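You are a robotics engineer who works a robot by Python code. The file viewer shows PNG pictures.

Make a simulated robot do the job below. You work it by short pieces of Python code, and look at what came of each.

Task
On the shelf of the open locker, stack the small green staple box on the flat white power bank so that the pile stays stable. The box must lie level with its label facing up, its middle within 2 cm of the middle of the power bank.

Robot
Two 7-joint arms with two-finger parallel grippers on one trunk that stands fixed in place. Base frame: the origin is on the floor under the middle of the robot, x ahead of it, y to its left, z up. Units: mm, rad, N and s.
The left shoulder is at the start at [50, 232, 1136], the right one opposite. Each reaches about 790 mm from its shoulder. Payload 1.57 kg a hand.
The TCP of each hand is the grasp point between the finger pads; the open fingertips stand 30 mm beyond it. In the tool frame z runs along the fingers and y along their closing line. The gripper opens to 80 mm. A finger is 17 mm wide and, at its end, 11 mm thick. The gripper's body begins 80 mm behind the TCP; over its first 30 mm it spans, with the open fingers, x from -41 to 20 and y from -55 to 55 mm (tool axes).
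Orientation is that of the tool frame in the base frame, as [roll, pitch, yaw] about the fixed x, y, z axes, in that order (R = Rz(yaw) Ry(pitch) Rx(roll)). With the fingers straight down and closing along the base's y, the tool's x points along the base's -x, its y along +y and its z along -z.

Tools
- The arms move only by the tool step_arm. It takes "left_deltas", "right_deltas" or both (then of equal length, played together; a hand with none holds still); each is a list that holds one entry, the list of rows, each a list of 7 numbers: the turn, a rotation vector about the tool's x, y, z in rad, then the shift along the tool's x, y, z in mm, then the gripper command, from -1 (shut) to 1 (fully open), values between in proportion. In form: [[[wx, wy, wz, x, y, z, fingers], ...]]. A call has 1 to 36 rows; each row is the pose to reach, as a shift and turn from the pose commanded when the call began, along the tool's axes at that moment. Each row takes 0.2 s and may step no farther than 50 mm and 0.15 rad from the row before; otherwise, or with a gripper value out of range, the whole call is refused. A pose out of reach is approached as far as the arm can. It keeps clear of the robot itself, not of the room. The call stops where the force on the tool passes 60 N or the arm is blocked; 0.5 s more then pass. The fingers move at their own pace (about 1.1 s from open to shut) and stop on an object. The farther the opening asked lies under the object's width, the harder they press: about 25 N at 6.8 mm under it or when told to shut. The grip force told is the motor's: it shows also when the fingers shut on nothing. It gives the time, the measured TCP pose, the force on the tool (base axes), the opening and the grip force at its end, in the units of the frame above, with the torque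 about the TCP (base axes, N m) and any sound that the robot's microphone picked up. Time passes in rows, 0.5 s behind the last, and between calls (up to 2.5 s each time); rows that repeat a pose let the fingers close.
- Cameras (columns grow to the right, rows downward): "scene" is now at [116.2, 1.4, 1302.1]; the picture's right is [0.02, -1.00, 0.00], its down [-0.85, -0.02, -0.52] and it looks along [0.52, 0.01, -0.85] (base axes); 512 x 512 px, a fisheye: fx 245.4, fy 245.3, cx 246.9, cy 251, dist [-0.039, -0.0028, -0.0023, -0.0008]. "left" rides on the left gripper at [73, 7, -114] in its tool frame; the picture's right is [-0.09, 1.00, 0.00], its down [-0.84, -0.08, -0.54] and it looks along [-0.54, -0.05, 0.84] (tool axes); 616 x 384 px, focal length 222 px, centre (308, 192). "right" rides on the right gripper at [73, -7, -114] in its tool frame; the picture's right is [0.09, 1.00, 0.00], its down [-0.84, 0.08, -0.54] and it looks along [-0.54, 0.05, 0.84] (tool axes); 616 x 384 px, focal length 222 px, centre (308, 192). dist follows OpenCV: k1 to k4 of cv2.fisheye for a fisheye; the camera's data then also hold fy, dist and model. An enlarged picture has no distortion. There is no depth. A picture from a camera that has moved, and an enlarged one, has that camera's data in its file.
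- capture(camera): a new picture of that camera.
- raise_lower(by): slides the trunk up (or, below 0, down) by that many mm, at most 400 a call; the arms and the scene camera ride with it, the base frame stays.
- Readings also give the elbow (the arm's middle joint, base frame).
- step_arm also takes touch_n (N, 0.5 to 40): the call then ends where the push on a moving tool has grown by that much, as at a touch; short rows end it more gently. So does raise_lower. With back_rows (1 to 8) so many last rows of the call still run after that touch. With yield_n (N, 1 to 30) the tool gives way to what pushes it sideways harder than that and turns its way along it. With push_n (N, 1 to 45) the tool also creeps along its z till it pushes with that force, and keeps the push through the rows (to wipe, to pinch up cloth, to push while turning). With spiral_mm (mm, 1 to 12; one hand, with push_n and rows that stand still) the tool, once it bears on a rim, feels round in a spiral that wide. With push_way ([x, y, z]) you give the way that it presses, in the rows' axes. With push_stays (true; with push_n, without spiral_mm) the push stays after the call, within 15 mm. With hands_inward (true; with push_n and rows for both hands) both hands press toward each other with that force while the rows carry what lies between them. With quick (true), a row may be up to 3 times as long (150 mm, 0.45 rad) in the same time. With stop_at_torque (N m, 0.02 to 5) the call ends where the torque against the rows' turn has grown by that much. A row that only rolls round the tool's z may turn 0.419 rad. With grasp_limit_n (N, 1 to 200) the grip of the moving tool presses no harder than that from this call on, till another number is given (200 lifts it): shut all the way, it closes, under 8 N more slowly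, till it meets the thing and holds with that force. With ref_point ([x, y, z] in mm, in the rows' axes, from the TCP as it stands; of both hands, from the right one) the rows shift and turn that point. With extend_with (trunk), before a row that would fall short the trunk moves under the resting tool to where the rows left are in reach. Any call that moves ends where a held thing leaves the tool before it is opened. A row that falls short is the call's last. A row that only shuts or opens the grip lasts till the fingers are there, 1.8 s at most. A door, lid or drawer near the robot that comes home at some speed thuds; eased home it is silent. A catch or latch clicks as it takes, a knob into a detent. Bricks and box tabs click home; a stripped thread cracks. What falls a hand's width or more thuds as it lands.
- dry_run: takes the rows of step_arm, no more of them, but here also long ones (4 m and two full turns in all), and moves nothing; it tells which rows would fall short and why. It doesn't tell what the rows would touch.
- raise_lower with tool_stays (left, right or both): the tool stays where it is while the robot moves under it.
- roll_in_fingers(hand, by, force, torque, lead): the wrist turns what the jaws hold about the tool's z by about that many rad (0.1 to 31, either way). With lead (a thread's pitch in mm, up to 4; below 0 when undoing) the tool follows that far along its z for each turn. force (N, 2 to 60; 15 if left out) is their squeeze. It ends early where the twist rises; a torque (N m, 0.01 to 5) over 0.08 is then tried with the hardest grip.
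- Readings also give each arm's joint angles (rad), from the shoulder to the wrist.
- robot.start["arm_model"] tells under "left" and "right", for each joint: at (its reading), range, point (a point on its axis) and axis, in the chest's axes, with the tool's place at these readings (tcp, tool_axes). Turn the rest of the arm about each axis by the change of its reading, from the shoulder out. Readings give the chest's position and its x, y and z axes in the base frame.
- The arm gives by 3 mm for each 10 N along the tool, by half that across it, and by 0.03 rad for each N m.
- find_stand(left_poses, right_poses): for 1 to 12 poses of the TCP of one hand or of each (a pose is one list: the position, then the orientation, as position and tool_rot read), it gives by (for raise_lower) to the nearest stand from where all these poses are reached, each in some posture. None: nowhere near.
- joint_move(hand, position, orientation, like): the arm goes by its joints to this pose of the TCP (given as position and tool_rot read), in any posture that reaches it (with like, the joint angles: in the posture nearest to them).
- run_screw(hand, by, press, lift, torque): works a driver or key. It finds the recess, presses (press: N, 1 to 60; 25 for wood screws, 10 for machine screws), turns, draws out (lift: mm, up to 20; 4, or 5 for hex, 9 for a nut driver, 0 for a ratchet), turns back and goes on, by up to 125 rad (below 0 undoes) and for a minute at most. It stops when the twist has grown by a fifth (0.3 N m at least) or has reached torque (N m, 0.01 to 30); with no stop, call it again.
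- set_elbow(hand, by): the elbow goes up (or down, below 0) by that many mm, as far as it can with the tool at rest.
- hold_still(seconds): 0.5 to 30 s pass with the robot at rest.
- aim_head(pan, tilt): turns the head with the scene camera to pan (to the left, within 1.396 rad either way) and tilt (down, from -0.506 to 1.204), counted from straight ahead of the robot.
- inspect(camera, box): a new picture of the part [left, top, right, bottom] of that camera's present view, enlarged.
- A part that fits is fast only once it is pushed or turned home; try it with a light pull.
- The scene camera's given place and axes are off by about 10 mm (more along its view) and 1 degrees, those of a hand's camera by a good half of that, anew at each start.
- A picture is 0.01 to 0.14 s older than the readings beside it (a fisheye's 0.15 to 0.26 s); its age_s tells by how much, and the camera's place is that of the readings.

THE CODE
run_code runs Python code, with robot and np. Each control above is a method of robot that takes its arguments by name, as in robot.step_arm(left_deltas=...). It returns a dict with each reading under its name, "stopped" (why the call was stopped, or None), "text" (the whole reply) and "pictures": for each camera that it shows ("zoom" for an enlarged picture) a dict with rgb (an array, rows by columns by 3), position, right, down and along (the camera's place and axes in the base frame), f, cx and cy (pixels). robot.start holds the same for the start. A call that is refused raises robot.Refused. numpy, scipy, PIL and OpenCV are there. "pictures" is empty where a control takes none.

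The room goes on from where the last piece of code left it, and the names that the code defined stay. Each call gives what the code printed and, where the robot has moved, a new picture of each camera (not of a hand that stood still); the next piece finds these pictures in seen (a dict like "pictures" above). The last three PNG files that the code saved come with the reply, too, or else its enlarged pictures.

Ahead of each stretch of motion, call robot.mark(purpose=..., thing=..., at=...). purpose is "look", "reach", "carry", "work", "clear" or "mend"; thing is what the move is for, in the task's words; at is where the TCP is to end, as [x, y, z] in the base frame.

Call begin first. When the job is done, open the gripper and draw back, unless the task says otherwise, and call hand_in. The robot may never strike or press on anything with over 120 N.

Request:
begin()

```text
The code runs in /workdir/runs/start0.
clock: 0.0
left_position: [284.8, -5.6, 1048.4]
left_tool_rot: [3.141, -0.001, -3.141]
left_contact_force: [-0.3, -0.5, 0.2]
left_wrist_torque: [-0.04, -0.01, 0.03]
left_gripper_width: 80.2
left_gripper_force: 0.0
left_joint angles: [1.826, 0.202, -1.367, 1.96, -1.239, 1.705, -1.333]
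left_elbow: [331.6, 273.5, 1215.2]
right_position: [340.8, -333.0, 1034.0]
right_tool_rot: [-3.141, 0.001, -3.141]
right_contact_force: [-0.3, -0.1, -0.3]
right_wrist_torque: [-0.04, -0.02, 0.03]
right_gripper_width: 79.9
right_gripper_force: 0.1
right_joint angles: [-0.169, 2.173, 0.26, 2.087, -1.019, 1.333, -2.56]
right_elbow: [100.9, -473.0, 1301.8]
trunk travel left (down, up): [-305.0, 138.0]
chest position: [0.3, 0.9, 1136.9]
chest axes: [[1.0, 0.0, 0.0], [0.0, 1.0, 0.0], [0.0, 0.0, 1.0]]
head pan, tilt: [0.017, 1.021]
at 0 s; pictures: scene, right, left
```

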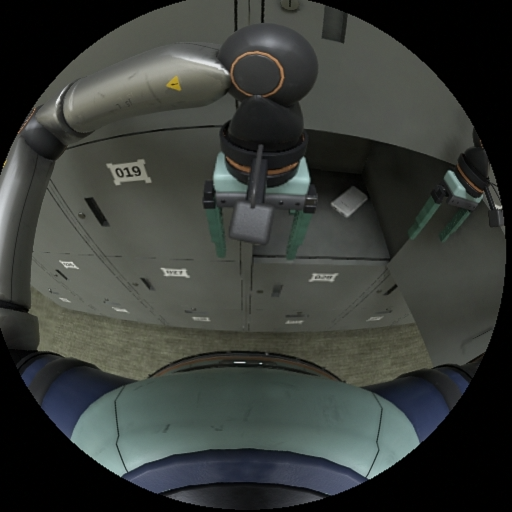

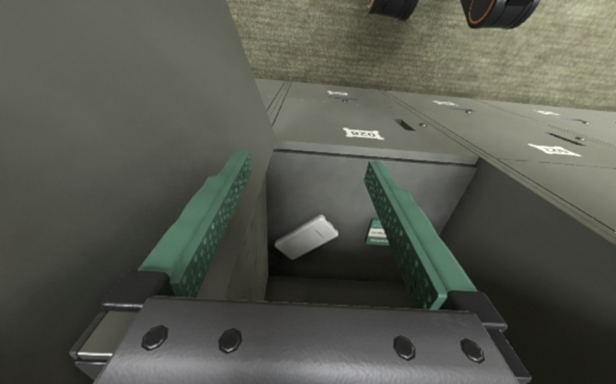

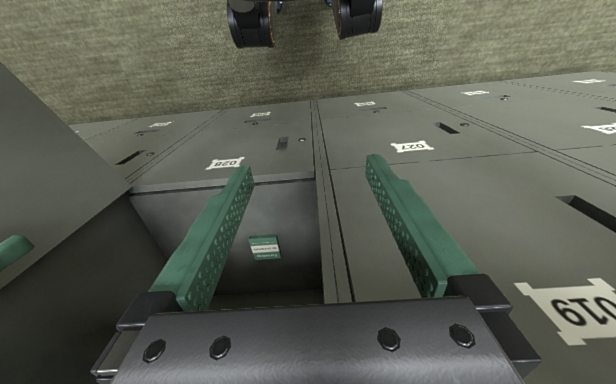

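```python
import numpy as np, cv2
from PIL import Image
np.set_printoptions(precision=3, suppress=True, linewidth=150)
S=robot.start
for k,v in S.items():
    if k not in('pictures','text'): print(k,v)
for k,p in S['pictures'].items():
    print(k,{a:b for a,b in p.items() if a!='rgb'},p['rgb'].shape)
r=robot.inspect(camera='scene',box=[230,100,450,320]); zs=r['pictures']['zoom']; print(r['text'])
print({a:b for a,b in zs.items() if a!='rgb'},zs['rgb'].shape)
r=robot.inspect(camera='left',box=[220,215,310,275]); zl=r['pictures']['zoom']
r=robot.inspect(camera='right',box=[255,185,405,285]); zr=r['pictures']['zoom']
```

```text
stopped None
clock 0.0
left_position [284.8, -5.6, 1048.4]
left_tool_rot [3.141, -0.001, -3.141]
left_contact_force [-0.3, -0.5, 0.2]
left_wrist_torque [-0.04, -0.01, 0.03]
left_gripper_width 80.2
left_gripper_force 0.0
left_joint angles [1.826, 0.202, -1.367, 1.96, -1.239, 1.705, -1.333]
left_elbow [331.6, 273.5, 1215.2]
right_position [340.8, -333.0, 1034.0]
right_tool_rot [-3.141, 0.001, -3.141]
right_contact_force [-0.3, -0.1, -0.3]
right_wrist_torque [-0.04, -0.02, 0.03]
right_gripper_width 79.9
right_gripper_force 0.1
right_joint angles [-0.169, 2.173, 0.26, 2.087, -1.019, 1.333, -2.56]
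right_elbow [100.9, -473.0, 1301.8]
trunk travel left (down, up) [-305.0, 138.0]
chest position [0.3, 0.9, 1136.9]
chest axes [[1.0, 0.0, 0.0], [0.0, 1.0, 0.0], [0.0, 0.0, 1.0]]
head pan, tilt [0.017, 1.021]
arm_model {'left': {'at': [1.82614, 0.20176, -1.36572, 1.9607, -1.23918, 1.70519, -1.33413], 'range': [[-1.15192, 2.96706], [-0.40143, 2.56563], [-2.56563, 2.56563], [0.03491, 2.51327], [-2.86234, 2.86234], [-2.00713, 2.00713], [-3.00197, 3.00197]], 'point': [[50.0, 167.7, 0.0], [50.0, 232.1, 0.0], [133.7, 249.8, 21.9], [331.9, 271.9, 77.8], [329.3, 180.5, 96.5], [284.4, -6.2, 122.5], [284.3, -6.2, 67.5]], 'axis': [[0.0, -1.0, 0.0], [-0.2526, 0.0, 0.9676], [-0.9479, -0.2005, -0.2475], [0.2868, -0.1995, -0.937], [0.2322, 0.9634, -0.134], [0.9722, -0.2343, -0.0001], [0.0001, 0.0, 1.0]], 'slides': [False, False, False, False, False, False, False], 'tcp': [284.3, -6.2, -87.5], 'tool_axes': [[-1.0, -0.0002, 0.0001], [-0.0002, 1.0, 0.0], [-0.0001, 0.0, -1.0]]}, 'right': {'at': [-0.16842, 2.17276, 0.25988, 2.08706, -1.01962, 1.33361, -2.56092], 'range': [[-1.15192, 2.96706], [-0.40143, 2.56563], [-2.56563, 2.56563], [0.03491, 2.51327], [-2.86234, 2.86234], [-2.00713, 2.00713], [-3.00197, 3.00197]], 'point': [[50.0, -167.7, 0.0], [50.0, -232.1, 0.0], [58.4, -304.9, 49.3], [97.7, -471.9, 165.3], [183.2, -436.2, 154.1], [340.7, -332.8, 108.5], [340.7, -332.8, 53.5]], 'axis': [[0.0, -1.0, 0.0], [-0.9858, 0.0, 0.1677], [0.095, -0.8242, 0.5582], [-0.1198, 0.5472, 0.8284], [0.8126, 0.5334, -0.2349], [-0.5487, 0.836, 0.0006], [-0.0003, 0.0005, -1.0]], 'slides': [False, False, False, False, False, False, False], 'tcp': [340.7, -332.7, -101.5], 'tool_axes': [[-1.0, -0.0001, 0.0003], [-0.0001, 1.0, 0.0005], [-0.0003, 0.0005, -1.0]]}}
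scene {'position': array([ 116.2,    1.4, 1302.1]), 'right': array([ 0.018, -1.   ,  0.   ]), 'down': array([-0.853, -0.015, -0.522]), 'along': array([ 0.522,  0.009, -0.853]), 'f': 245.4, 'cx': 246.9, 'cy': 251.0, 'fy': 245.3, 'dist': array([-0.039, -0.003, -0.002, -0.001]), 'model': 'fisheye', 'age_s': 0.239} (512, 512, 3)
right {'position': array([ 266.3, -339.2, 1150. ]), 'right': array([-0.091,  0.996,  0.001]), 'down': array([0.838, 0.076, 0.541]), 'along': array([ 0.539,  0.05 , -0.841]), 'f': 222.0, 'cx': 308.0, 'cy': 192.0, 'age_s': 0.039} (384, 616, 3)
left {'position': array([ 211.4,    1.3, 1163.8]), 'right': array([0.092, 0.996, 0.003]), 'down': array([ 0.837, -0.079,  0.542]), 'along': array([ 0.539, -0.047, -0.841]), 'f': 222.0, 'cx': 308.0, 'cy': 192.0, 'age_s': 0.032} (384, 616, 3)
1.28 times; it has an f, cx and cy of its own
{'position': array([ 116.2,    1.4, 1302.1]), 'right': array([ 0.018, -1.   ,  0.   ]), 'down': array([-0.853, -0.015, -0.522]), 'along': array([ 0.522,  0.009, -0.853]), 'f': 314.1, 'cx': 25.4, 'cy': 372.2, 'age_s': 0.239} (512, 512, 3)
at 0 s; pictures: 002_zoom.png, 003_zoom.png, 004_zoom.png
```

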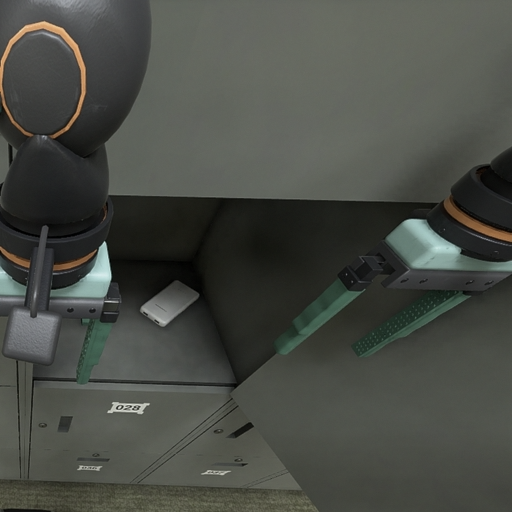

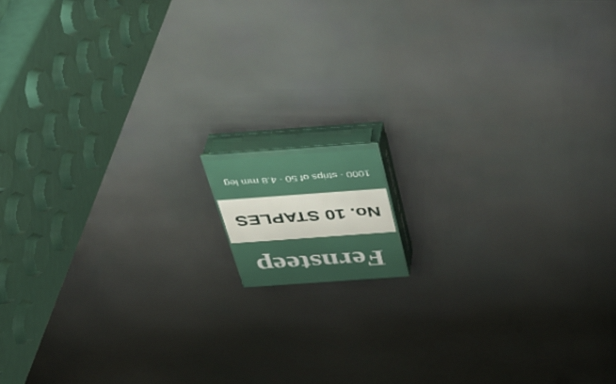

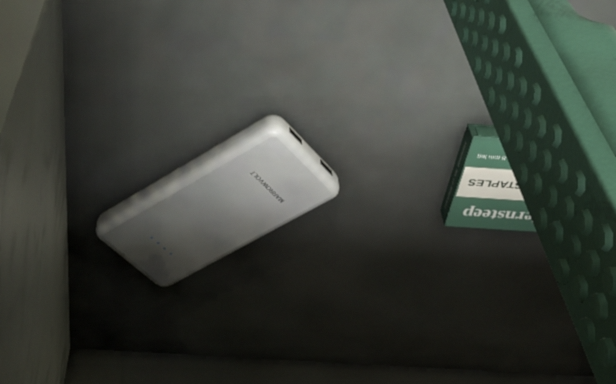

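```python
def ray(p,u,v):
    if p.get('model')=='fisheye':
        K=np.array([[p['f'],0,p['cx']],[0,p['fy'],p['cy']],[0,0,1]])
        xy=cv2.fisheye.undistortPoints(np.array([[[u,v]]],float),K,np.array(p['dist'],float))[0,0]
    else:
        xy=[(u-p['cx'])/p['f'],(v-p['cy'])/p['f']]
    d=np.array(p['right'])*xy[0]+np.array(p['down'])*xy[1]+np.array(p['along'])
    return np.array(p['position'],float),d/np.linalg.norm(d)
def proj(p,P):
    q=np.array(P,float)-p['position']; c=np.array([q@p['right'],q@p['down'],q@p['along']])
    if p.get('model')=='fisheye':
        r=np.hypot(c[0],c[1]); th=np.arctan2(r,c[2]); k=p['dist']
        td=th*(1+k[0]*th**2+k[1]*th**4+k[2]*th**6+k[3]*th**8)
        return np.array([p['cx']+p['f']*td*c[0]/r,p['cy']+p['fy']*td*c[1]/r])
    return np.array([p['cx']+p['f']*c[0]/c[2],p['cy']+p['f']*c[1]/c[2]])
def tri(*rays):
    A=np.zeros((3,3));b=np.zeros(3)
    for o,d in rays:
        M=np.eye(3)-np.outer(d,d);A+=M;b+=M@o
    P=np.linalg.solve(A,b)
    return P,[round(float(np.linalg.norm(np.cross(P-o,d))),1) for o,d in rays]
def onplane(r,ax,val):
    o,d=r; return o+d*(val-o[ax])/d[ax]
P0=S['pictures']
for k in P0:
    Image.fromarray(P0[k]['rgb']).resize((P0[k]['rgb'].shape[1]*2,P0[k]['rgb'].shape[0]*2),Image.LANCZOS).save(f'p0_{k}.png')
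print('box front right top',tri(ray(zl,201,154),ray(zr,473,136)))
print('box back right top',tri(ray(zl,243,287),ray(zr,446,226)))
print('box front right bottom',tri(ray(zl,208,135),ray(zr,468,124)))
print('opening right bottom',tri(ray(P0['left'],129,192),ray(P0['right'],273,150),ray(zs,236,386)))
print('opening left bottom',tri(ray(P0['left'],315,177),ray(P0['right'],477,164),ray(zs,33,380)))
print('pb',tri(ray(zr,218,205),ray(zs,170,302)))
```

```text
box front right top (array([ 565.828, -171.018,  784.799]), [4.9, 4.9])
box back right top (array([ 635.041, -170.442,  786.782]), [5.2, 5.2])
box front right bottom (array([ 566.396, -171.051,  774.031]), [5.2, 5.2])
opening right bottom (array([ 418.672, -388.437,  780.449]), [5.4, 2.6, 7.9])
opening left bottom (array([422.055,  -5.965, 773.731]), [5.4, 4.7, 1.8])
pb (array([ 618.539, -310.017,  789.99 ]), [0.8, 0.8])
at 0 s; pictures: p0_scene.png, p0_right.png, p0_left.png
```

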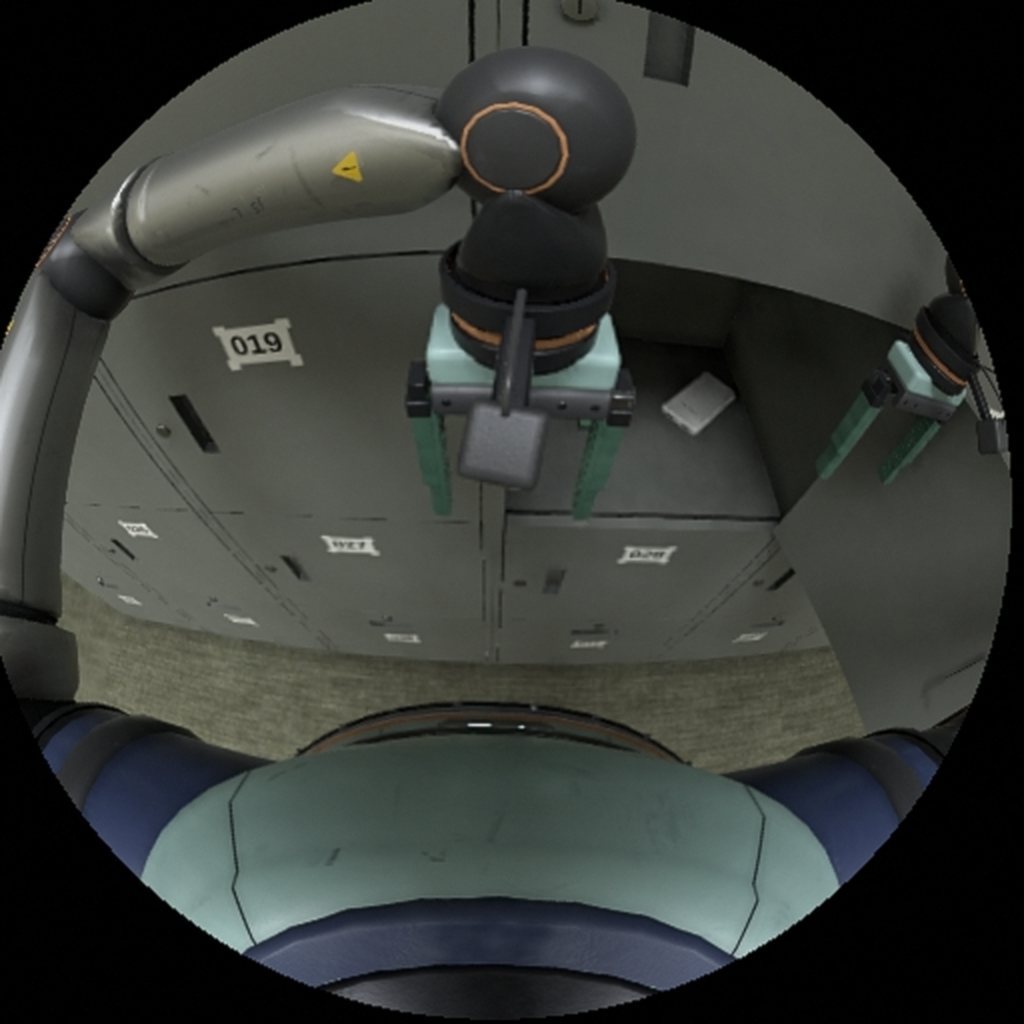

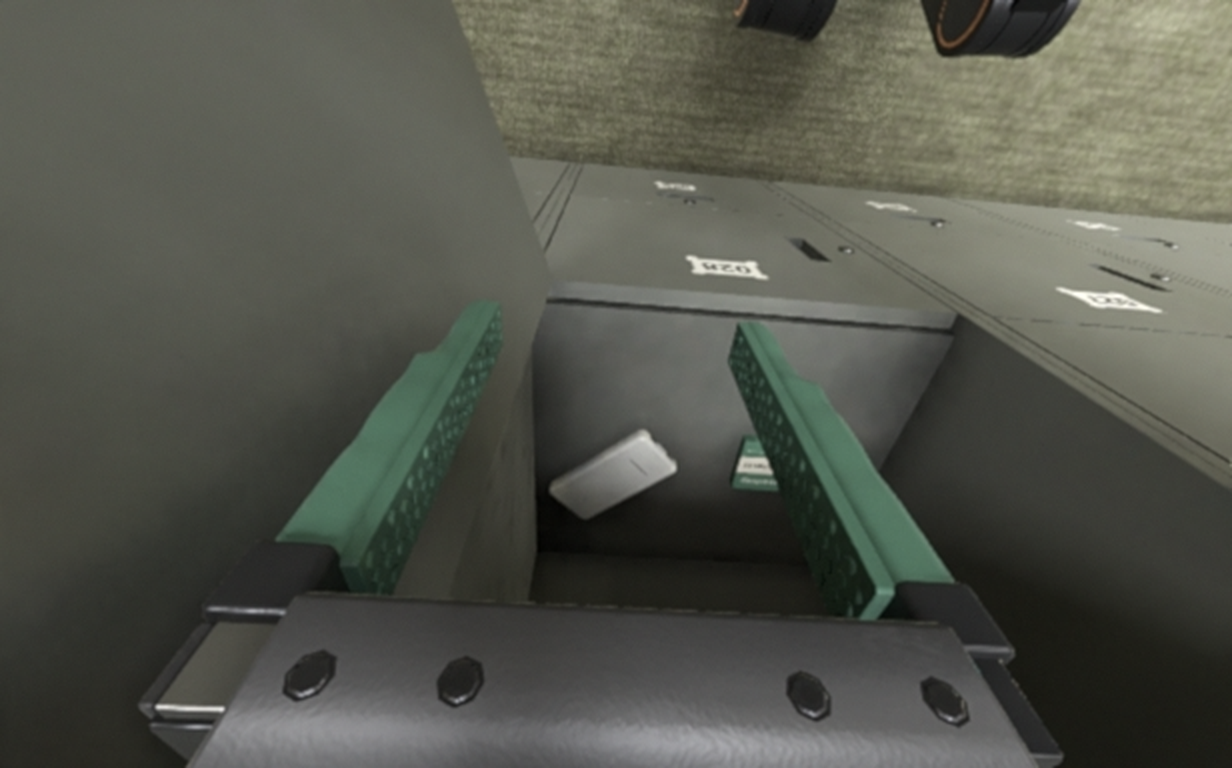

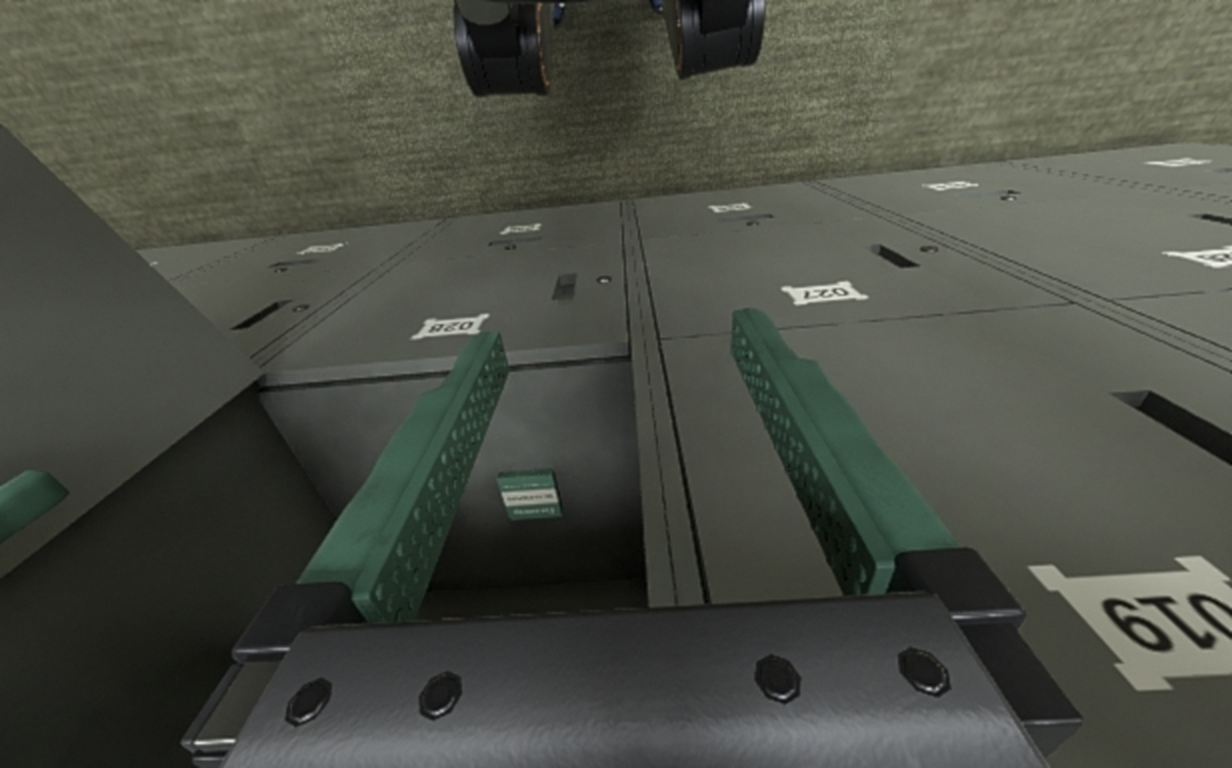

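```python
for x in (400,410,420):
    print(x,'top edge',onplane(ray(zs,120,197),0,x),onplane(ray(zs,420,202),0,x))
print('floor line',[onplane(ray(P0['left'],u/2,v/2),2,0) for u,v in[(137,250),(627,200),(1200,144)]])
print('floor line R',[onplane(ray(P0['right'],u/2,v/2),2,0) for u,v in[(512,156),(775,181),(1230,222)]])
print('floor line S',[onplane(ray(P0['scene'],u/2,v/2),2,0) for u,v in[(330,650),(490,662),(820,647)]])
for z in (785,790,795):
    c=np.array([onplane(ray(zl,*uv),2,z) for uv in[(201,154),(378,142),(409,277),(243,287)]])
    print(z,c,np.linalg.norm(c-np.roll(c,1,0),axis=1))
print('door bottom edge',[onplane(ray(P0['right'],u/2,v/2),2,775) for u,v in[(551,285),(452,0)]],[onplane(ray(P0['left'],u/2,v/2),2,775) for u,v in[(262,372),(0,125)]],[onplane(ray(P0['scene'],u/2,v/2),2,775) for u,v in[(775,538),(868,728)]])
print('back wall',[onplane(ray(P0['right'],u/2,v/2),2,775) for u,v in[(537,551),(800,563)]],onplane(ray(zs,195,262),2,775))
c=np.array([onplane(ray(zr,*uv),2,790) for uv in[(275,125),(345,192),(163,292),(92,232)]]);print(c,c.mean(0),np.linalg.norm(c-np.roll(c,1,0),axis=1))
za=robot.inspect(camera='left',box=[190,110,340,205])['pictures']['zoom']
zb=robot.inspect(camera='right',box=[330,95,490,195])['pictures']['zoom']
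zc=robot.inspect(camera='scene',box=[240,235,350,345])['pictures']['zoom']
```

```text
400 top edge [ 400.     -78.668 1143.11 ] [ 400.    -347.646 1141.354]
410 top edge [ 410.     -81.49  1137.507] [ 410.    -359.945 1135.689]
420 top edge [ 420.     -84.311 1131.905] [ 420.    -372.244 1130.025]
floor line [array([  428.762, -1267.716,     0.   ]), array([424.39 ,  12.012,   0.   ]), array([ 425.195, 1345.384,    0.   ])]
floor line R [array([ 399.793, -567.77 ,    0.   ]), array([396.722,  53.648,   0.   ]), array([ 385.936, 1212.143,    0.   ])]
floor line S [array([416.988, 466.975,   0.   ]), array([409.241,  16.942,   0.   ]), array([  386.651, -1039.356,     0.   ])]
785 [[ 572.39  -171.796  785.   ]
 [ 572.547 -106.126  785.   ]
 [ 645.427 -106.318  785.   ]
 [ 644.976 -172.422  785.   ]] [72.588 65.67  72.88  66.106]
790 [[ 567.625 -169.512  790.   ]
 [ 567.78  -104.708  790.   ]
 [ 639.698 -104.897  790.   ]
 [ 639.253 -170.129  790.   ]] [71.63  64.803 71.918 65.233]
795 [[ 562.86  -167.227  795.   ]
 [ 563.013 -103.29   795.   ]
 [ 633.969 -103.477  795.   ]
 [ 633.53  -167.836  795.   ]] [70.672 63.936 70.956 64.361]
door bottom edge [array([ 408.731, -383.243,  775.   ]), array([ 222.724, -449.064,  775.   ])] [array([ 412.67 , -379.263,  775.   ]), array([ 185.988, -462.188,  775.   ])] [array([ 387.591, -380.367,  775.   ]), array([  97.357, -493.525,  775.   ])]
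back wall [array([ 777.932, -397.427,  775.   ]), array([771.698, -42.268, 775.   ])] [ 769.913 -411.62   775.   ]
[[ 557.445 -284.375  790.   ]
 [ 602.864 -238.29   790.   ]
 [ 697.469 -337.83   790.   ]
 [ 648.284 -382.609  790.   ]] [ 626.515 -310.776  790.   ] [133.797  64.705 137.326  66.515]
at 0 s; pictures: 005_zoom.png, 006_zoom.png, 007_zoom.png
```

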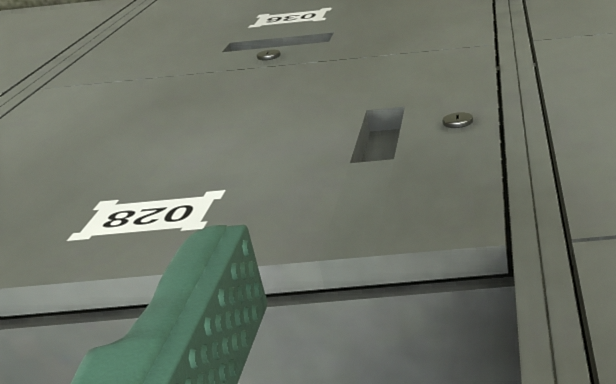

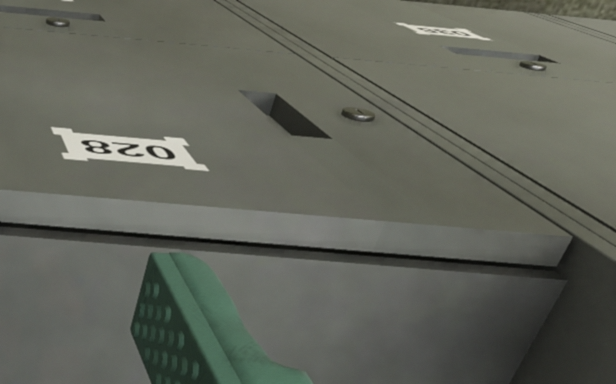

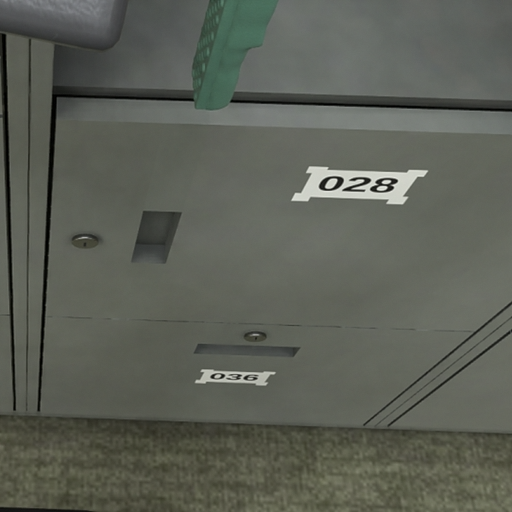

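```python
from scipy.spatial.transform import Rotation as Rot, Slerp
from scipy.optimize import least_squares
def adj(p,c):
    q=dict(p); R=Rot.from_rotvec(c[:3]).as_matrix()
    for k in('right','down','along'): q[k]=R@p[k]
    q['position']=p['position']+c[3:]; return q
obs={ 'boxFR':[(0,zl,201,154),(1,zr,473,136)],'boxBR':[(0,zl,243,287),(1,zr,446,226)],'boxFRb':[(0,zl,208,135),(1,zr,468,124)],
 'lock28':[(0,za,458,118),(1,zb,358,112),(2,zc,86,242)],'lock36':[(0,za,268,54),(1,zb,58,21),(2,zc,256,337)],
 'lab1':[(0,za,67,241),(1,zb,63,158),(2,zc,427,170)],'lab2':[(0,za,226,190),(1,zb,185,139),(2,zc,292,200)],
 'rec1':[(0,za,350,163),(1,zb,294,135),(2,zc,182,212)],'rec2':[(0,za,394,159),(1,zb,331,138),(2,zc,143,211)],
 'doorTL':[(0,za,503,247),(1,zb,572,236),(2,zc,56,120)],'doorTLb':[(0,za,507,274),(1,zb,556,266),(2,zc,57,97)],
 'pb':[(1,zr,218,205),(2,zs,170,302)]}
names=list(obs)
X0=np.array([tri(*[ray(p,u,v) for _,p,u,v in obs[n]])[0] for n in names])
fl=[(0,P0['left'],u/2,v/2) for u,v in[(137,250),(627,200),(1200,144)]]+[(1,P0['right'],u/2,v/2) for u,v in[(512,156),(775,181),(1230,222)]]+[(2,zc,0,415),(2,zc,510,433)]
def res(x):
    C=x[:18].reshape(3,6); X=x[18:-2].reshape(-1,3); a,b=x[-2:]; r=[]
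    for n,P in zip(names,X):
        for i,p,u,v in obs[n]:
            r+=list((proj(adj(p,C[i]),P)-[u,v])/p['f']/(0.006 if n=='pb' else 0.0015))
        if n in('lab1','lab2','rec1','rec2','doorTL'): r.append((P[0]-a-b*P[1])/0.7)
    for i,p,u,v in fl:
        P=onplane(ray(adj(p,C[i]),u,v),2,0); r.append((P[0]-a-b*P[1])/10)
    for i,s in enumerate((0.6,0.6,1)):
        r+=list(C[i,:3]/(0.012*s))+list(C[i,3:]/(7*s))
    return np.array(r)
sol=least_squares(res,np.r_[np.zeros(18),X0.ravel(),400,0],x_scale='jac')
C=sol.x[:18].reshape(3,6);print(C,sol.cost,sol.x[-2:])
for n,P in zip(names,sol.x[18:-2].reshape(-1,3)): print(n,P)
zt=sol.x[20]
c=np.array([onplane(ray(adj(zl,C[0]),*uv),2,zt) for uv in[(201,154),(378,142),(409,277),(243,287)]]);print(c,c.mean(0),np.linalg.norm(c-np.roll(c,1,0),axis=1))
print('top',onplane(ray(adj(zs,C[2]),120,197),0,sol.x[-2]),onplane(ray(adj(zs,C[2]),420,202),0,sol.x[-2]))
AM=S['arm_model']['right']
def fk(q,chest=np.array(S['chest position'])):
    R=np.eye(3);t=np.zeros(3);pts=[];axs=[]
    for i in range(7):
        p=np.array(AM['point'][i]);a=np.array(AM['axis'][i]);a=a/np.linalg.norm(a)
        pts.append(R@p+t+chest);axs.append(R@a)
        Ri=Rot.from_rotvec(a*(q[i]-AM['at'][i])).as_matrix()
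        t=R@(p-Ri@p)+t;R=R@Ri
    return R@np.array(AM['tcp'])+t+chest,R@np.array(AM['tool_axes']).T,np.array(pts),np.array(axs)
q0=np.array(S['right_joint angles']);print(fk(q0))
zd=robot.inspect(camera='scene',box=[380,120,512,400])['pictures']['zoom']
ze=robot.inspect(camera='scene',box=[0,0,330,270])['pictures']['zoom']
```

```text
[[ 0.     0.006 -0.002 -1.742 -0.243  0.688]
 [-0.001 -0.009 -0.006  2.503  0.285 -1.156]
 [-0.001 -0.007  0.014 -2.115 -0.118  0.731]] 8.02596754976104 [412.858   0.001]
boxFR [ 569.391 -173.059  782.36 ]
boxBR [ 639.259 -172.716  784.247]
boxFRb [ 570.044 -173.086  771.422]
lock28 [409.631 -32.627 580.12 ]
lock36 [ 408.539 -204.556  365.689]
lab1 [ 413.018 -249.533  713.629]
lab2 [ 412.476 -171.489  663.062]
rec1 [411.952 -98.395 638.946]
rec2 [413.142 -71.938 633.805]
doorTL [413.316  -6.402 765.455]
doorTLb [429.708  -5.86  764.827]
pb [ 636.53  -311.201  781.323]
[[ 569.083 -173.074  782.36 ]
 [ 569.377 -107.219  782.36 ]
 [ 641.97  -107.417  782.36 ]
 [ 641.38  -173.631  782.36 ]] [ 605.453 -140.335  782.36 ] [72.299 65.855 72.594 66.217]
top [ 412.858  -78.307 1138.945] [ 412.858 -354.465 1139.645]
(array([ 341.015, -331.626, 1035.292]), array([[-1.   ,  0.001, -0.001],
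       [ 0.001,  1.   ,  0.001],
       [ 0.001,  0.001, -1.   ]]), array([[  50.3  , -166.8  , 1136.9  ],
       [  50.3  , -231.2  , 1136.9  ],
       [  58.732, -303.988, 1186.212],
       [  98.105, -470.958, 1302.231],
       [ 183.598, -435.255, 1290.985],
       [ 341.072, -331.856, 1245.292],
       [ 341.057, -331.822, 1190.292]]), array([[ 0.   , -1.   ,  0.   ],
       [-0.986,  0.   ,  0.168],
       [ 0.095, -0.824,  0.558],
       [-0.119,  0.547,  0.828],
       [ 0.812,  0.533, -0.235],
       [-0.549,  0.836,  0.001],
       [-0.001,  0.001, -1.   ]]))
at 0 s; pictures: 008_zoom.png, 009_zoom.png
```

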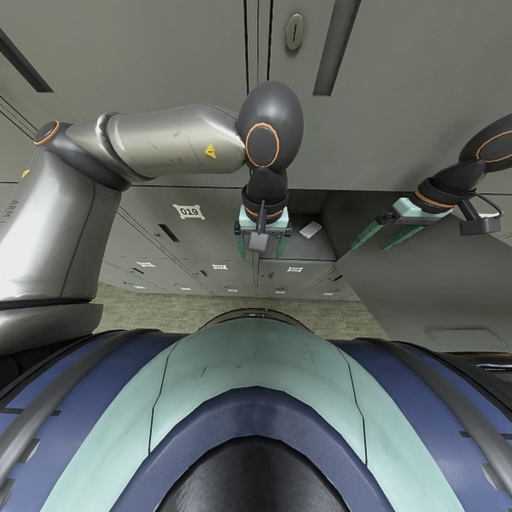

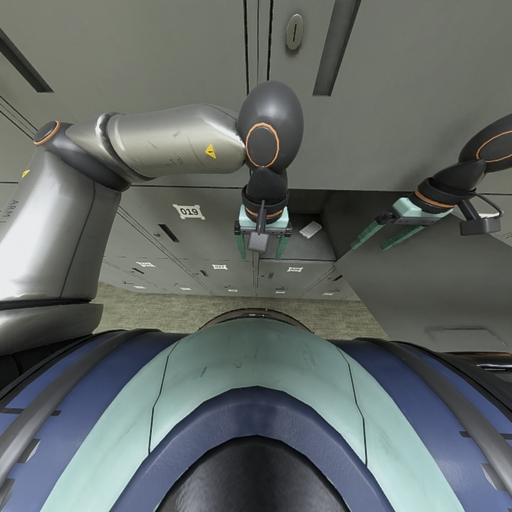

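```python
Rd=np.diag([-1.,1,-1])
def Rt(tilt,yaw): return Rot.from_euler('z',yaw,degrees=True).as_matrix()@Rot.from_euler('y',-tilt,degrees=True).as_matrix()@Rd
lim=np.array(AM['range'])
def boxd(P,lo,hi):
    d=np.maximum(lo-P,P-hi); return np.linalg.norm(np.maximum(d,0),axis=-1)+np.minimum(d.max(-1),0)
dd=np.array([-np.cos(np.radians(20)),-np.sin(np.radians(20)),0]); dn=np.array([dd[1],-dd[0],0]); H=np.array([412,-381,0.])
def envd(P):
    P=np.atleast_2d(P); Q=np.c_[(P-H)@dd,(P-H)@dn,P[:,2]]
    return {'door':boxd(Q,np.array([0,-20,765]),np.array([390,0,1140])),
     'top':boxd(P,np.array([410,-2000,1128]),np.array([900,2000,2000])),
     'right':boxd(P,np.array([410,-2000,0]),np.array([900,-386,2000])),
     'left':boxd(P,np.array([410,-8,0]),np.array([900,2000,2000]))}
def clear(q,chest):
    t,R,p,a=fk(q,chest); s=np.linspace(0,1,12)[:,None]
    pts=np.r_[p[1]+(p[3]-p[1])*s,p[3]+(p[4]-p[3])*s,p[4]+(p[5]-p[4])*s,p[5]+(t-R[:,2]*110-p[5])*s]
    rad=np.r_[[50]*12,[45]*12,[42]*12,[45]*12]
    g=np.array([[x,y,z] for x in(-41,25) for y in(-57,57) for z in(-80,-110)]+[[x,y,30] for x in(-9,9) for y in(-51,51)]+[[100,y,z] for y in(-32,18) for z in(-105,-150)])
    pts=np.r_[pts,t+g@R.T];rad=np.r_[rad,[0]*len(g)]
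    return {k:int((v-rad).min()) for k,v in envd(pts).items()}
def jac(q,chest):
    t,R,p,a=fk(q,chest); return t,R,p,np.r_[np.cross(a,t-p).T/300,a.T]
def ik(q,T,RT,chest,n=30):
    q=q.copy()
    for _ in range(n):
        t,R,p,J=jac(q,chest); e=np.r_[(T-t)/300,Rot.from_matrix(RT@R.T).as_rotvec()]
        if np.linalg.norm(e)<1e-4:break
        dq=J.T@np.linalg.solve(J@J.T+1e-4*np.eye(6),e); q+=dq*min(1,0.2/np.abs(dq).max())
    return q,np.linalg.norm(e)
ch0=np.array(S['chest position'])
def sim(q,wps,ch,n=5,show=True):
    T,R,_,_=fk(q,ch)
    for T1,R1 in wps:
        sl=Slerp([0,1],Rot.from_matrix([R,R1]))
        for i,s in enumerate(np.linspace(0,1,n*4+1)[1:]):
            q,e=ik(q,T+(np.array(T1)-T)*s,sl(s).as_matrix(),ch)
            if i%4==3 and show: f=fk(q,ch);print(f[0].round(),q.round(2),'el',f[2][3].round(),clear(q,ch),round(e,3))
        T,R=np.array(T1,float),R1
    return q
for tilt in(30,40):
    print(tilt)
    sim(q0,[([400,-170,880],Rt(tilt,0)),([590,-140,803],Rt(tilt,0)),([620,-302,830],Rt(tilt,-45))],ch0,n=3)
```

```text
30
[ 361. -278.  984.] [-0.34  2.28  0.31  2.26 -1.24  0.97 -2.26] el [ 134. -450. 1316.] {'door': 51, 'top': 28, 'right': 56, 'left': 214} 0.0
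[ 380. -224.  932.] [-0.58  2.52  0.37  2.36 -1.73  0.67 -1.64] el [ 201. -396. 1330.] {'door': 102, 'top': 50, 'right': 106, 'left': 159} 0.0
[ 400. -170.  880.] [-0.95  2.67  0.55  2.34 -2.31  0.86 -1.04] el [ 277. -356. 1278.] {'door': 91, 'top': 68, 'right': 85, 'left': 106} 0.0
[ 463. -160.  854.] [-1.06  2.76  0.56  2.06 -2.24  0.73 -1.14] el [ 300. -331. 1257.] {'door': 86, 'top': 24, 'right': 72, 'left': 94} 0.0
[ 527. -150.  829.] [-1.17  2.87  0.54  1.76 -2.1   0.59 -1.3 ] el [ 321. -300. 1232.] {'door': 88, 'top': -12, 'right': 73, 'left': 84} 0.0
[ 590. -140.  803.] [-1.31  2.99  0.52  1.4  -1.81  0.48 -1.6 ] el [ 338. -266. 1195.] {'door': 93, 'top': -31, 'right': 89, 'left': 74} 0.0
[ 600. -194.  812.] [-1.3   2.94  0.51  1.37 -1.73  0.57 -1.5 ] el [ 335. -282. 1198.] {'door': 82, 'top': -38, 'right': 78, 'left': 111} 0.0
[ 610. -248.  821.] [-1.31  2.89  0.5   1.28 -1.61  0.68 -1.46] el [ 333. -295. 1195.] {'door': 65, 'top': -41, 'right': 67, 'left': 142} 0.0
[ 620. -302.  830.] [-1.34  2.86  0.51  1.13 -1.48  0.8  -1.46] el [ 332. -305. 1185.] {'door': 47, 'top': -44, 'right': 31, 'left': 167} 0.0
40
[ 361. -278.  984.] [-0.31  2.26  0.28  2.31 -1.32  0.93 -2.2 ] el [ 127. -454. 1315.] {'door': 53, 'top': 36, 'right': 58, 'left': 214} 0.0
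[ 380. -224.  932.] [-0.61  2.46  0.38  2.44 -2.03  0.74 -1.41] el [ 199. -410. 1318.] {'door': 96, 'top': 69, 'right': 108, 'left': 161} 0.0
[ 400. -170.  880.] [-1.08  2.62  0.59  2.42 -2.6   1.11 -0.88] el [ 288. -368. 1245.] {'door': 64, 'top': 70, 'right': 73, 'left': 109} 0.0
[ 463. -160.  854.] [-1.16  2.69  0.61  2.15 -2.57  0.95 -0.96] el [ 305. -348. 1229.] {'door': 60, 'top': 38, 'right': 61, 'left': 94} 0.0
[ 527. -150.  829.] [-1.26  2.79  0.62  1.85 -2.5   0.8  -1.04] el [ 322. -322. 1207.] {'door': 58, 'top': 7, 'right': 58, 'left': 84} 0.0
[ 590. -140.  803.] [-1.37  2.91  0.6   1.51 -2.37  0.62 -1.17] el [ 337. -288. 1178.] {'door': 69, 'top': -17, 'right': 72, 'left': 74} 0.0
[ 600. -194.  812.] [-1.35  2.88  0.59  1.47 -2.22  0.72 -1.13] el [ 334. -298. 1183.] {'door': 63, 'top': -23, 'right': 66, 'left': 106} 0.0
[ 610. -248.  821.] [-1.35  2.85  0.59  1.38 -2.05  0.81 -1.13] el [ 332. -306. 1182.] {'door': 56, 'top': -29, 'right': 61, 'left': 127} 0.0
[ 620. -302.  830.] [-1.38  2.83  0.6   1.23 -1.87  0.91 -1.16] el [ 332. -311. 1174.] {'door': 48, 'top': -35, 'right': 29, 'left': 153} 0.0
at 0 s; pictures: none, as the robot has not moved
```

```python
rng=np.random.default_rng(0)
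def swivel(q,ch):
    p=fk(q,ch)[2]; a=p[5]-p[1];a/=np.linalg.norm(a); e=p[3]-p[1]; e-=a*(e@a)
    d=np.array([0,0,-1.]);d-=a*(d@a);d/=np.linalg.norm(d); o=np.cross(d,a)
    return np.degrees(np.arctan2(e@o,e@d))
def iks(T,R,sw,ch,qi):
    def f(q):
        t,Rq,_,_=fk(q,ch); return np.r_[(T-t)/300,Rot.from_matrix(R@Rq.T).as_rotvec(),np.radians((swivel(q,ch)-sw+180)%360-180)*.3]
    s=least_squares(f,np.clip(qi,lim[:,0]+.01,lim[:,1]-.01),bounds=(lim[:,0],lim[:,1]),max_nfev=30); return s.x,np.linalg.norm(s.fun)
print('swivel now',swivel(q0,ch0))
def tcp_for(c,R): return np.array(c,float)-R[:,2]*28
import time;t0=time.time()
for dz in(0,-150):
  ch=ch0+[0,0,dz]
  for tilt in(30,):
    print('dz',dz,'tilt',tilt)
    qa=qb=np.array([0.2,1.8,0.8,1.4,-1.2,1,-2.])
    for sw in(150,120,90,60,30,0):
        qa,e=iks(tcp_for([605,-140,778],Rt(tilt,0)),Rt(tilt,0),sw,ch,qa)
        qb,e2=iks(tcp_for([630,-312,815],Rt(tilt,-45)),Rt(tilt,-45),sw,ch,qa)
        print(sw,qa.round(2),fk(qa,ch)[2][3].round(),clear(qa,ch),round(e,2));print('   ',qb.round(2),fk(qb,ch)[2][3].round(),clear(qb,ch),round(e2,2))
print(time.time()-t0)
```

```text
swivel now 118.57250120217945
dz 0 tilt 30
150 [-1.15  2.57  0.62  1.78 -2.06  0.52 -1.63] [ 288. -382. 1225.] {'door': 25, 'top': -11, 'right': 35, 'left': 135} 0.35
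    [-1.15  2.57  0.58  1.51 -1.76  0.79 -1.34] [ 288. -382. 1224.] {'door': 7, 'top': -40, 'right': 5, 'left': 205} 0.24
120 [-1.15  2.57  0.65  1.78 -2.02  0.56 -1.66] [ 288. -381. 1226.] {'door': 28, 'top': -14, 'right': 36, 'left': 131} 0.34
    [-1.15  2.57  0.61  1.52 -1.75  0.84 -1.35] [ 288. -382. 1225.] {'door': 11, 'top': -41, 'right': 11, 'left': 198} 0.24
90 [-1.15  2.57  0.68  1.79 -2.    0.6  -1.68] [ 288. -381. 1226.] {'door': 31, 'top': -16, 'right': 38, 'left': 127} 0.4
    [-1.15  2.57  0.64  1.52 -1.75  0.88 -1.35] [ 288. -382. 1225.] {'door': 15, 'top': -42, 'right': 13, 'left': 192} 0.32
60 [-1.15  2.57  0.71  1.79 -1.97  0.63 -1.7 ] [ 289. -381. 1226.] {'door': 33, 'top': -19, 'right': 39, 'left': 123} 0.5
    [-1.15  2.57  0.67  1.52 -1.74  0.92 -1.36] [ 288. -381. 1226.] {'door': 18, 'top': -47, 'right': 15, 'left': 186} 0.45
30 [-1.15  2.57  0.74  1.79 -1.95  0.67 -1.72] [ 289. -380. 1227.] {'door': 36, 'top': -22, 'right': 40, 'left': 119} 0.62
    [-1.15  2.5   0.74  1.56 -1.78  0.97 -1.38] [ 279. -397. 1222.] {'door': 12, 'top': -46, 'right': 12, 'left': 190} 0.58
0 [-1.15  2.57  0.77  1.79 -1.93  0.7  -1.74] [ 289. -380. 1227.] {'door': 39, 'top': -25, 'right': 42, 'left': 116} 0.75
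    [-1.15  2.44  0.79  1.6  -1.81  1.01 -1.4 ] [ 269. -411. 1219.] {'door': 6, 'top': -47, 'right': 9, 'left': 196} 0.72
dz -150 tilt 30
150 [-1.14  2.57  0.95  1.68 -1.76  0.86 -1.94] [ 288. -378. 1083.] {'door': -4, 'top': 46, 'right': 40, 'left': 104} 0.2
    [-1.06  2.57  0.81  1.39 -1.6   1.12 -1.6 ] [ 279. -379. 1101.] {'door': -2, 'top': 19, 'right': 15, 'left': 186} 0.16
120 [-1.15  2.57  1.    1.67 -1.76  0.9  -1.96] [ 289. -378. 1081.] {'door': -4, 'top': 44, 'right': 41, 'left': 100} 0.11
    [-1.15  2.57  0.98  1.32 -1.68  1.24 -1.62] [ 289. -378. 1081.] {'door': -4, 'top': 25, 'right': 11, 'left': 176} 0.05
90 [-1.15  2.57  1.03  1.67 -1.75  0.94 -1.97] [ 289. -377. 1082.] {'door': -4, 'top': 42, 'right': 42, 'left': 97} 0.18
    [-1.15  2.56  1.02  1.33 -1.68  1.28 -1.63] [ 288. -379. 1081.] {'door': -5, 'top': 22, 'right': 12, 'left': 172} 0.15
60 [-1.15  2.57  1.06  1.67 -1.73  0.98 -1.98] [ 289. -377. 1082.] {'door': -4, 'top': 40, 'right': 43, 'left': 94} 0.31
    [-1.15  2.5   1.08  1.38 -1.72  1.32 -1.63] [ 280. -393. 1079.] {'door': -15, 'top': 22, 'right': 10, 'left': 178} 0.29
30 [-1.15  2.57  1.09  1.67 -1.72  1.01 -1.99] [ 288. -377. 1083.] {'door': -3, 'top': 37, 'right': 44, 'left': 92} 0.46
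    [-1.15  2.46  1.13  1.42 -1.74  1.35 -1.64] [ 273. -403. 1076.] {'door': -23, 'top': 20, 'right': 8, 'left': 183} 0.44
0 [-1.15  2.54  1.12  1.69 -1.72  1.04 -2.01] [ 284. -384. 1082.] {'door': -9, 'top': 36, 'right': 42, 'left': 95} 0.61
    [-1.15  2.42  1.17  1.46 -1.75  1.37 -1.65] [ 266. -412. 1074.] {'door': -29, 'top': 17, 'right': 6, 'left': 188} 0.59
0.6557826995849609
at 0 s; pictures: none, as the robot has not moved
```

```python
def pose(r,h='right'): return np.array(r[h+'_position'],float),Rot.from_euler('xyz',r[h+'_tool_rot']).as_matrix()
def rel(T0,R0,T,R,g): return [*map(float,Rot.from_matrix(R0.T@R).as_rotvec()),*map(float,R0.T@(np.array(T,float)-T0)),float(g)]
T0,R0=pose(S)
rows=[rel(T0,R0,T,R,1) for T,R in[([400,-170,880],Rt(35,0)),([590,-140,803],Rt(35,0)),([620,-302,830],Rt(35,-45))]]
print(robot.dry_run(right_deltas=[rows])['text'])
for dz in(0,120):
  ch=ch0+[0,0,dz]
  for tilt in(35,):
    print('dz',dz,'tilt',tilt)
    for sw in(90,60,30,0):
        best=[]
        for k in range(8):
            qi=np.r_[1.,0.3,rng.uniform(-1,1),1.2,rng.uniform(lim[4:,0],lim[4:,1])]
            qa,e=iks(tcp_for([605,-140,778],Rt(tilt,0)),Rt(tilt,0),sw,ch,qi)
            if e<1e-3 and not any(np.abs(qa-b).max()<.05 for b in best): best.append(qa)
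        for qa in best:
            qb,e2=iks(tcp_for([630,-312,815],Rt(tilt,-45)),Rt(tilt,-45),sw,ch,qa)
            print(sw,qa.round(2),fk(qa,ch)[2][3].round(),clear(qa,ch));print('   ',qb.round(2),fk(qb,ch)[2][3].round(),clear(qb,ch),round(e2,2))
robot.mark(purpose='look',thing='open locker and its door',at=S['right_position'])
r=robot.aim_head(pan=-0.9,tilt=0.62);print(r['text'])
```

```text
right hand would fall short: row 2, 3 (row 2: joint 1, 2 at its end (1 is at the shoulder); short by 175.0 mm and 0.0 rad; another posture of the arm reaches the last pose; with extend_with the robot looks for a place from which the rows are in reach)
dz 0 tilt 35
90 [ 1.26  0.51 -1.66  1.46  0.72 -1.03  1.24] [ 303. -359. 1053.] {'door': 8, 'top': 67, 'right': 49, 'left': 74}
    [ 1.32  0.56 -1.58  1.21  0.79 -1.33  1.59] [ 302. -371. 1072.] {'door': -2, 'top': 37, 'right': 14, 'left': 161} 0.0
90 [ 1.26  0.51 -1.66  1.46 -2.42  1.03 -1.9 ] [ 303. -359. 1053.] {'door': 8, 'top': 67, 'right': 49, 'left': 74}
    [ 1.32  0.56 -1.58  1.21 -2.35  1.33 -1.55] [ 302. -371. 1072.] {'door': -3, 'top': 37, 'right': 14, 'left': 161} 0.0
60 [ 0.88  0.45 -1.08  1.46  0.47 -1.23  0.91] [ 267. -342.  970.] {'door': 36, 'top': 110, 'right': 78, 'left': 74}
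    [ 1.    0.48 -0.98  1.21  0.4  -1.5   1.34] [ 283. -352. 1000.] {'door': 21, 'top': 73, 'right': 31, 'left': 161} 0.0
30 [ 0.61  0.22 -0.6   1.46  0.18 -1.34  0.57] [ 230. -283.  909.] {'door': 104, 'top': 110, 'right': 129, 'left': 74}
    [ 0.79  0.26 -0.47  1.21 -0.02 -1.56  1.05] [ 267. -298.  948.] {'door': 71, 'top': 73, 'right': 31, 'left': 161} 0.0
0 [ 0.48 -0.1  -0.19  1.46 -0.13 -1.35  0.2 ] [ 202. -198.  886.] {'door': 181, 'top': 110, 'right': 185, 'left': 74}
    [ 0.72 -0.02 -0.02  1.21 -0.43 -1.49  0.76] [ 260. -224.  929.] {'door': 119, 'top': 73, 'right': 31, 'left': 161} 0.0
dz 120 tilt 35
90 [ 1.04  0.36 -1.7   1.11  0.56 -0.78  1.28] [ 293. -317. 1112.] {'door': 50, 'top': 38, 'right': 79, 'left': 74}
    [ 1.1   0.4  -1.59  0.87  0.68 -1.08  1.62] [ 300. -326. 1131.] {'door': 39, 'top': 3, 'right': 31, 'left': 161} 0.0
90 [ 1.04  0.36 -1.7   1.11 -2.58  0.78 -1.86] [ 293. -317. 1112.] {'door': 50, 'top': 38, 'right': 79, 'left': 74}
    [ 1.1   0.4  -1.59  0.87 -2.47  1.08 -1.53] [ 300. -326. 1131.] {'door': 39, 'top': 3, 'right': 31, 'left': 161} 0.0
60 [ 0.76  0.32 -1.15  1.11  0.34 -0.9   0.94] [ 252. -307. 1055.] {'door': 73, 'top': 86, 'right': 103, 'left': 74}
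    [ 0.88  0.34 -1.03  0.87  0.29 -1.18  1.4 ] [ 276. -313. 1085.] {'door': 55, 'top': 42, 'right': 31, 'left': 161} 0.0
30 [ 0.54  0.16 -0.65  1.11  0.1  -0.96  0.6 ] [ 215. -265. 1014.] {'door': 126, 'top': 107, 'right': 146, 'left': 74}
    [ 0.73  0.19 -0.51  0.87 -0.09 -1.2   1.16] [ 257. -276. 1051.] {'door': 88, 'top': 65, 'right': 31, 'left': 161} 0.0
0 [ 0.43 -0.09 -0.19  1.11 -0.15 -0.95  0.26] [ 190. -201.  999.] {'door': 181, 'top': 110, 'right': 185, 'left': 74}
    [ 0.67 -0.02 -0.03  0.87 -0.48 -1.14  0.93] [ 249. -225. 1039.] {'door': 119, 'top': 72, 'right': 31, 'left': 161} 0.0
clock: 1.6
left_position: [284.8, -5.6, 1048.4]
left_tool_rot: [3.141, -0.001, -3.141]
left_contact_force: [0.2, 0.5, 0.5]
left_wrist_torque: [-0.01, -0.04, -0.01]
left_gripper_width: 80.2
left_gripper_force: 0.0
left_joint angles: [1.826, 0.202, -1.367, 1.96, -1.239, 1.705, -1.333]
left_elbow: [331.6, 273.5, 1215.2]
right_position: [340.7, -333.0, 1034.0]
right_tool_rot: [-3.141, 0.001, -3.141]
right_contact_force: [0.2, -0.3, 0.2]
right_wrist_torque: [0.01, 0.04, -0.03]
right_gripper_width: 79.9
right_gripper_force: 0.0
right_joint angles: [-0.169, 2.173, 0.26, 2.087, -1.019, 1.333, -2.56]
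right_elbow: [100.9, -473.0, 1301.8]
trunk travel left (down, up): [-305.0, 138.0]
chest position: [0.3, 0.9, 1136.9]
chest axes: [[1.0, 0.0, 0.0], [0.0, 1.0, 0.0], [0.0, 0.0, 1.0]]
head pan, tilt: [-0.899, 0.62]
at 2 s; pictures: scene
```

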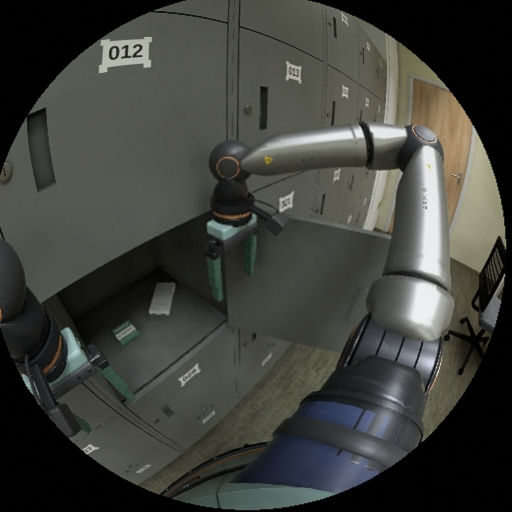

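```python
s1=seen['scene'];print({a:b for a,b in s1.items() if a!='rgb'})
z1=robot.inspect(camera='scene',box=[105,270,185,350])['pictures']['zoom']
z2=robot.inspect(camera='scene',box=[200,160,420,380])['pictures']['zoom']
def ondoor(r):
    o,d=r; return o+d*((H-o)@dn)/(d@dn)
print([ondoor(ray(s1,u,v)) for u,v in[(290,219),(388,238),(229,326),(340,351)]])
```

```text
{'position': array([ 102.3,  -78.3, 1338. ]), 'right': array([-0.783, -0.623,  0.   ]), 'down': array([-0.362,  0.455, -0.814]), 'along': array([ 0.507, -0.637, -0.581]), 'f': 245.4, 'cx': 246.9, 'cy': 251.0, 'fy': 245.3, 'dist': array([-0.039, -0.003, -0.002, -0.001]), 'model': 'fisheye', 'age_s': 0.247}
[array([ 281.884, -428.358, 1133.36 ]), array([ 106.952, -492.028, 1133.639]), array([ 409.745, -381.821,  766.077]), array([ 103.482, -493.291,  765.869])]
at 2 s; pictures: 013_zoom.png, 014_zoom.png
```

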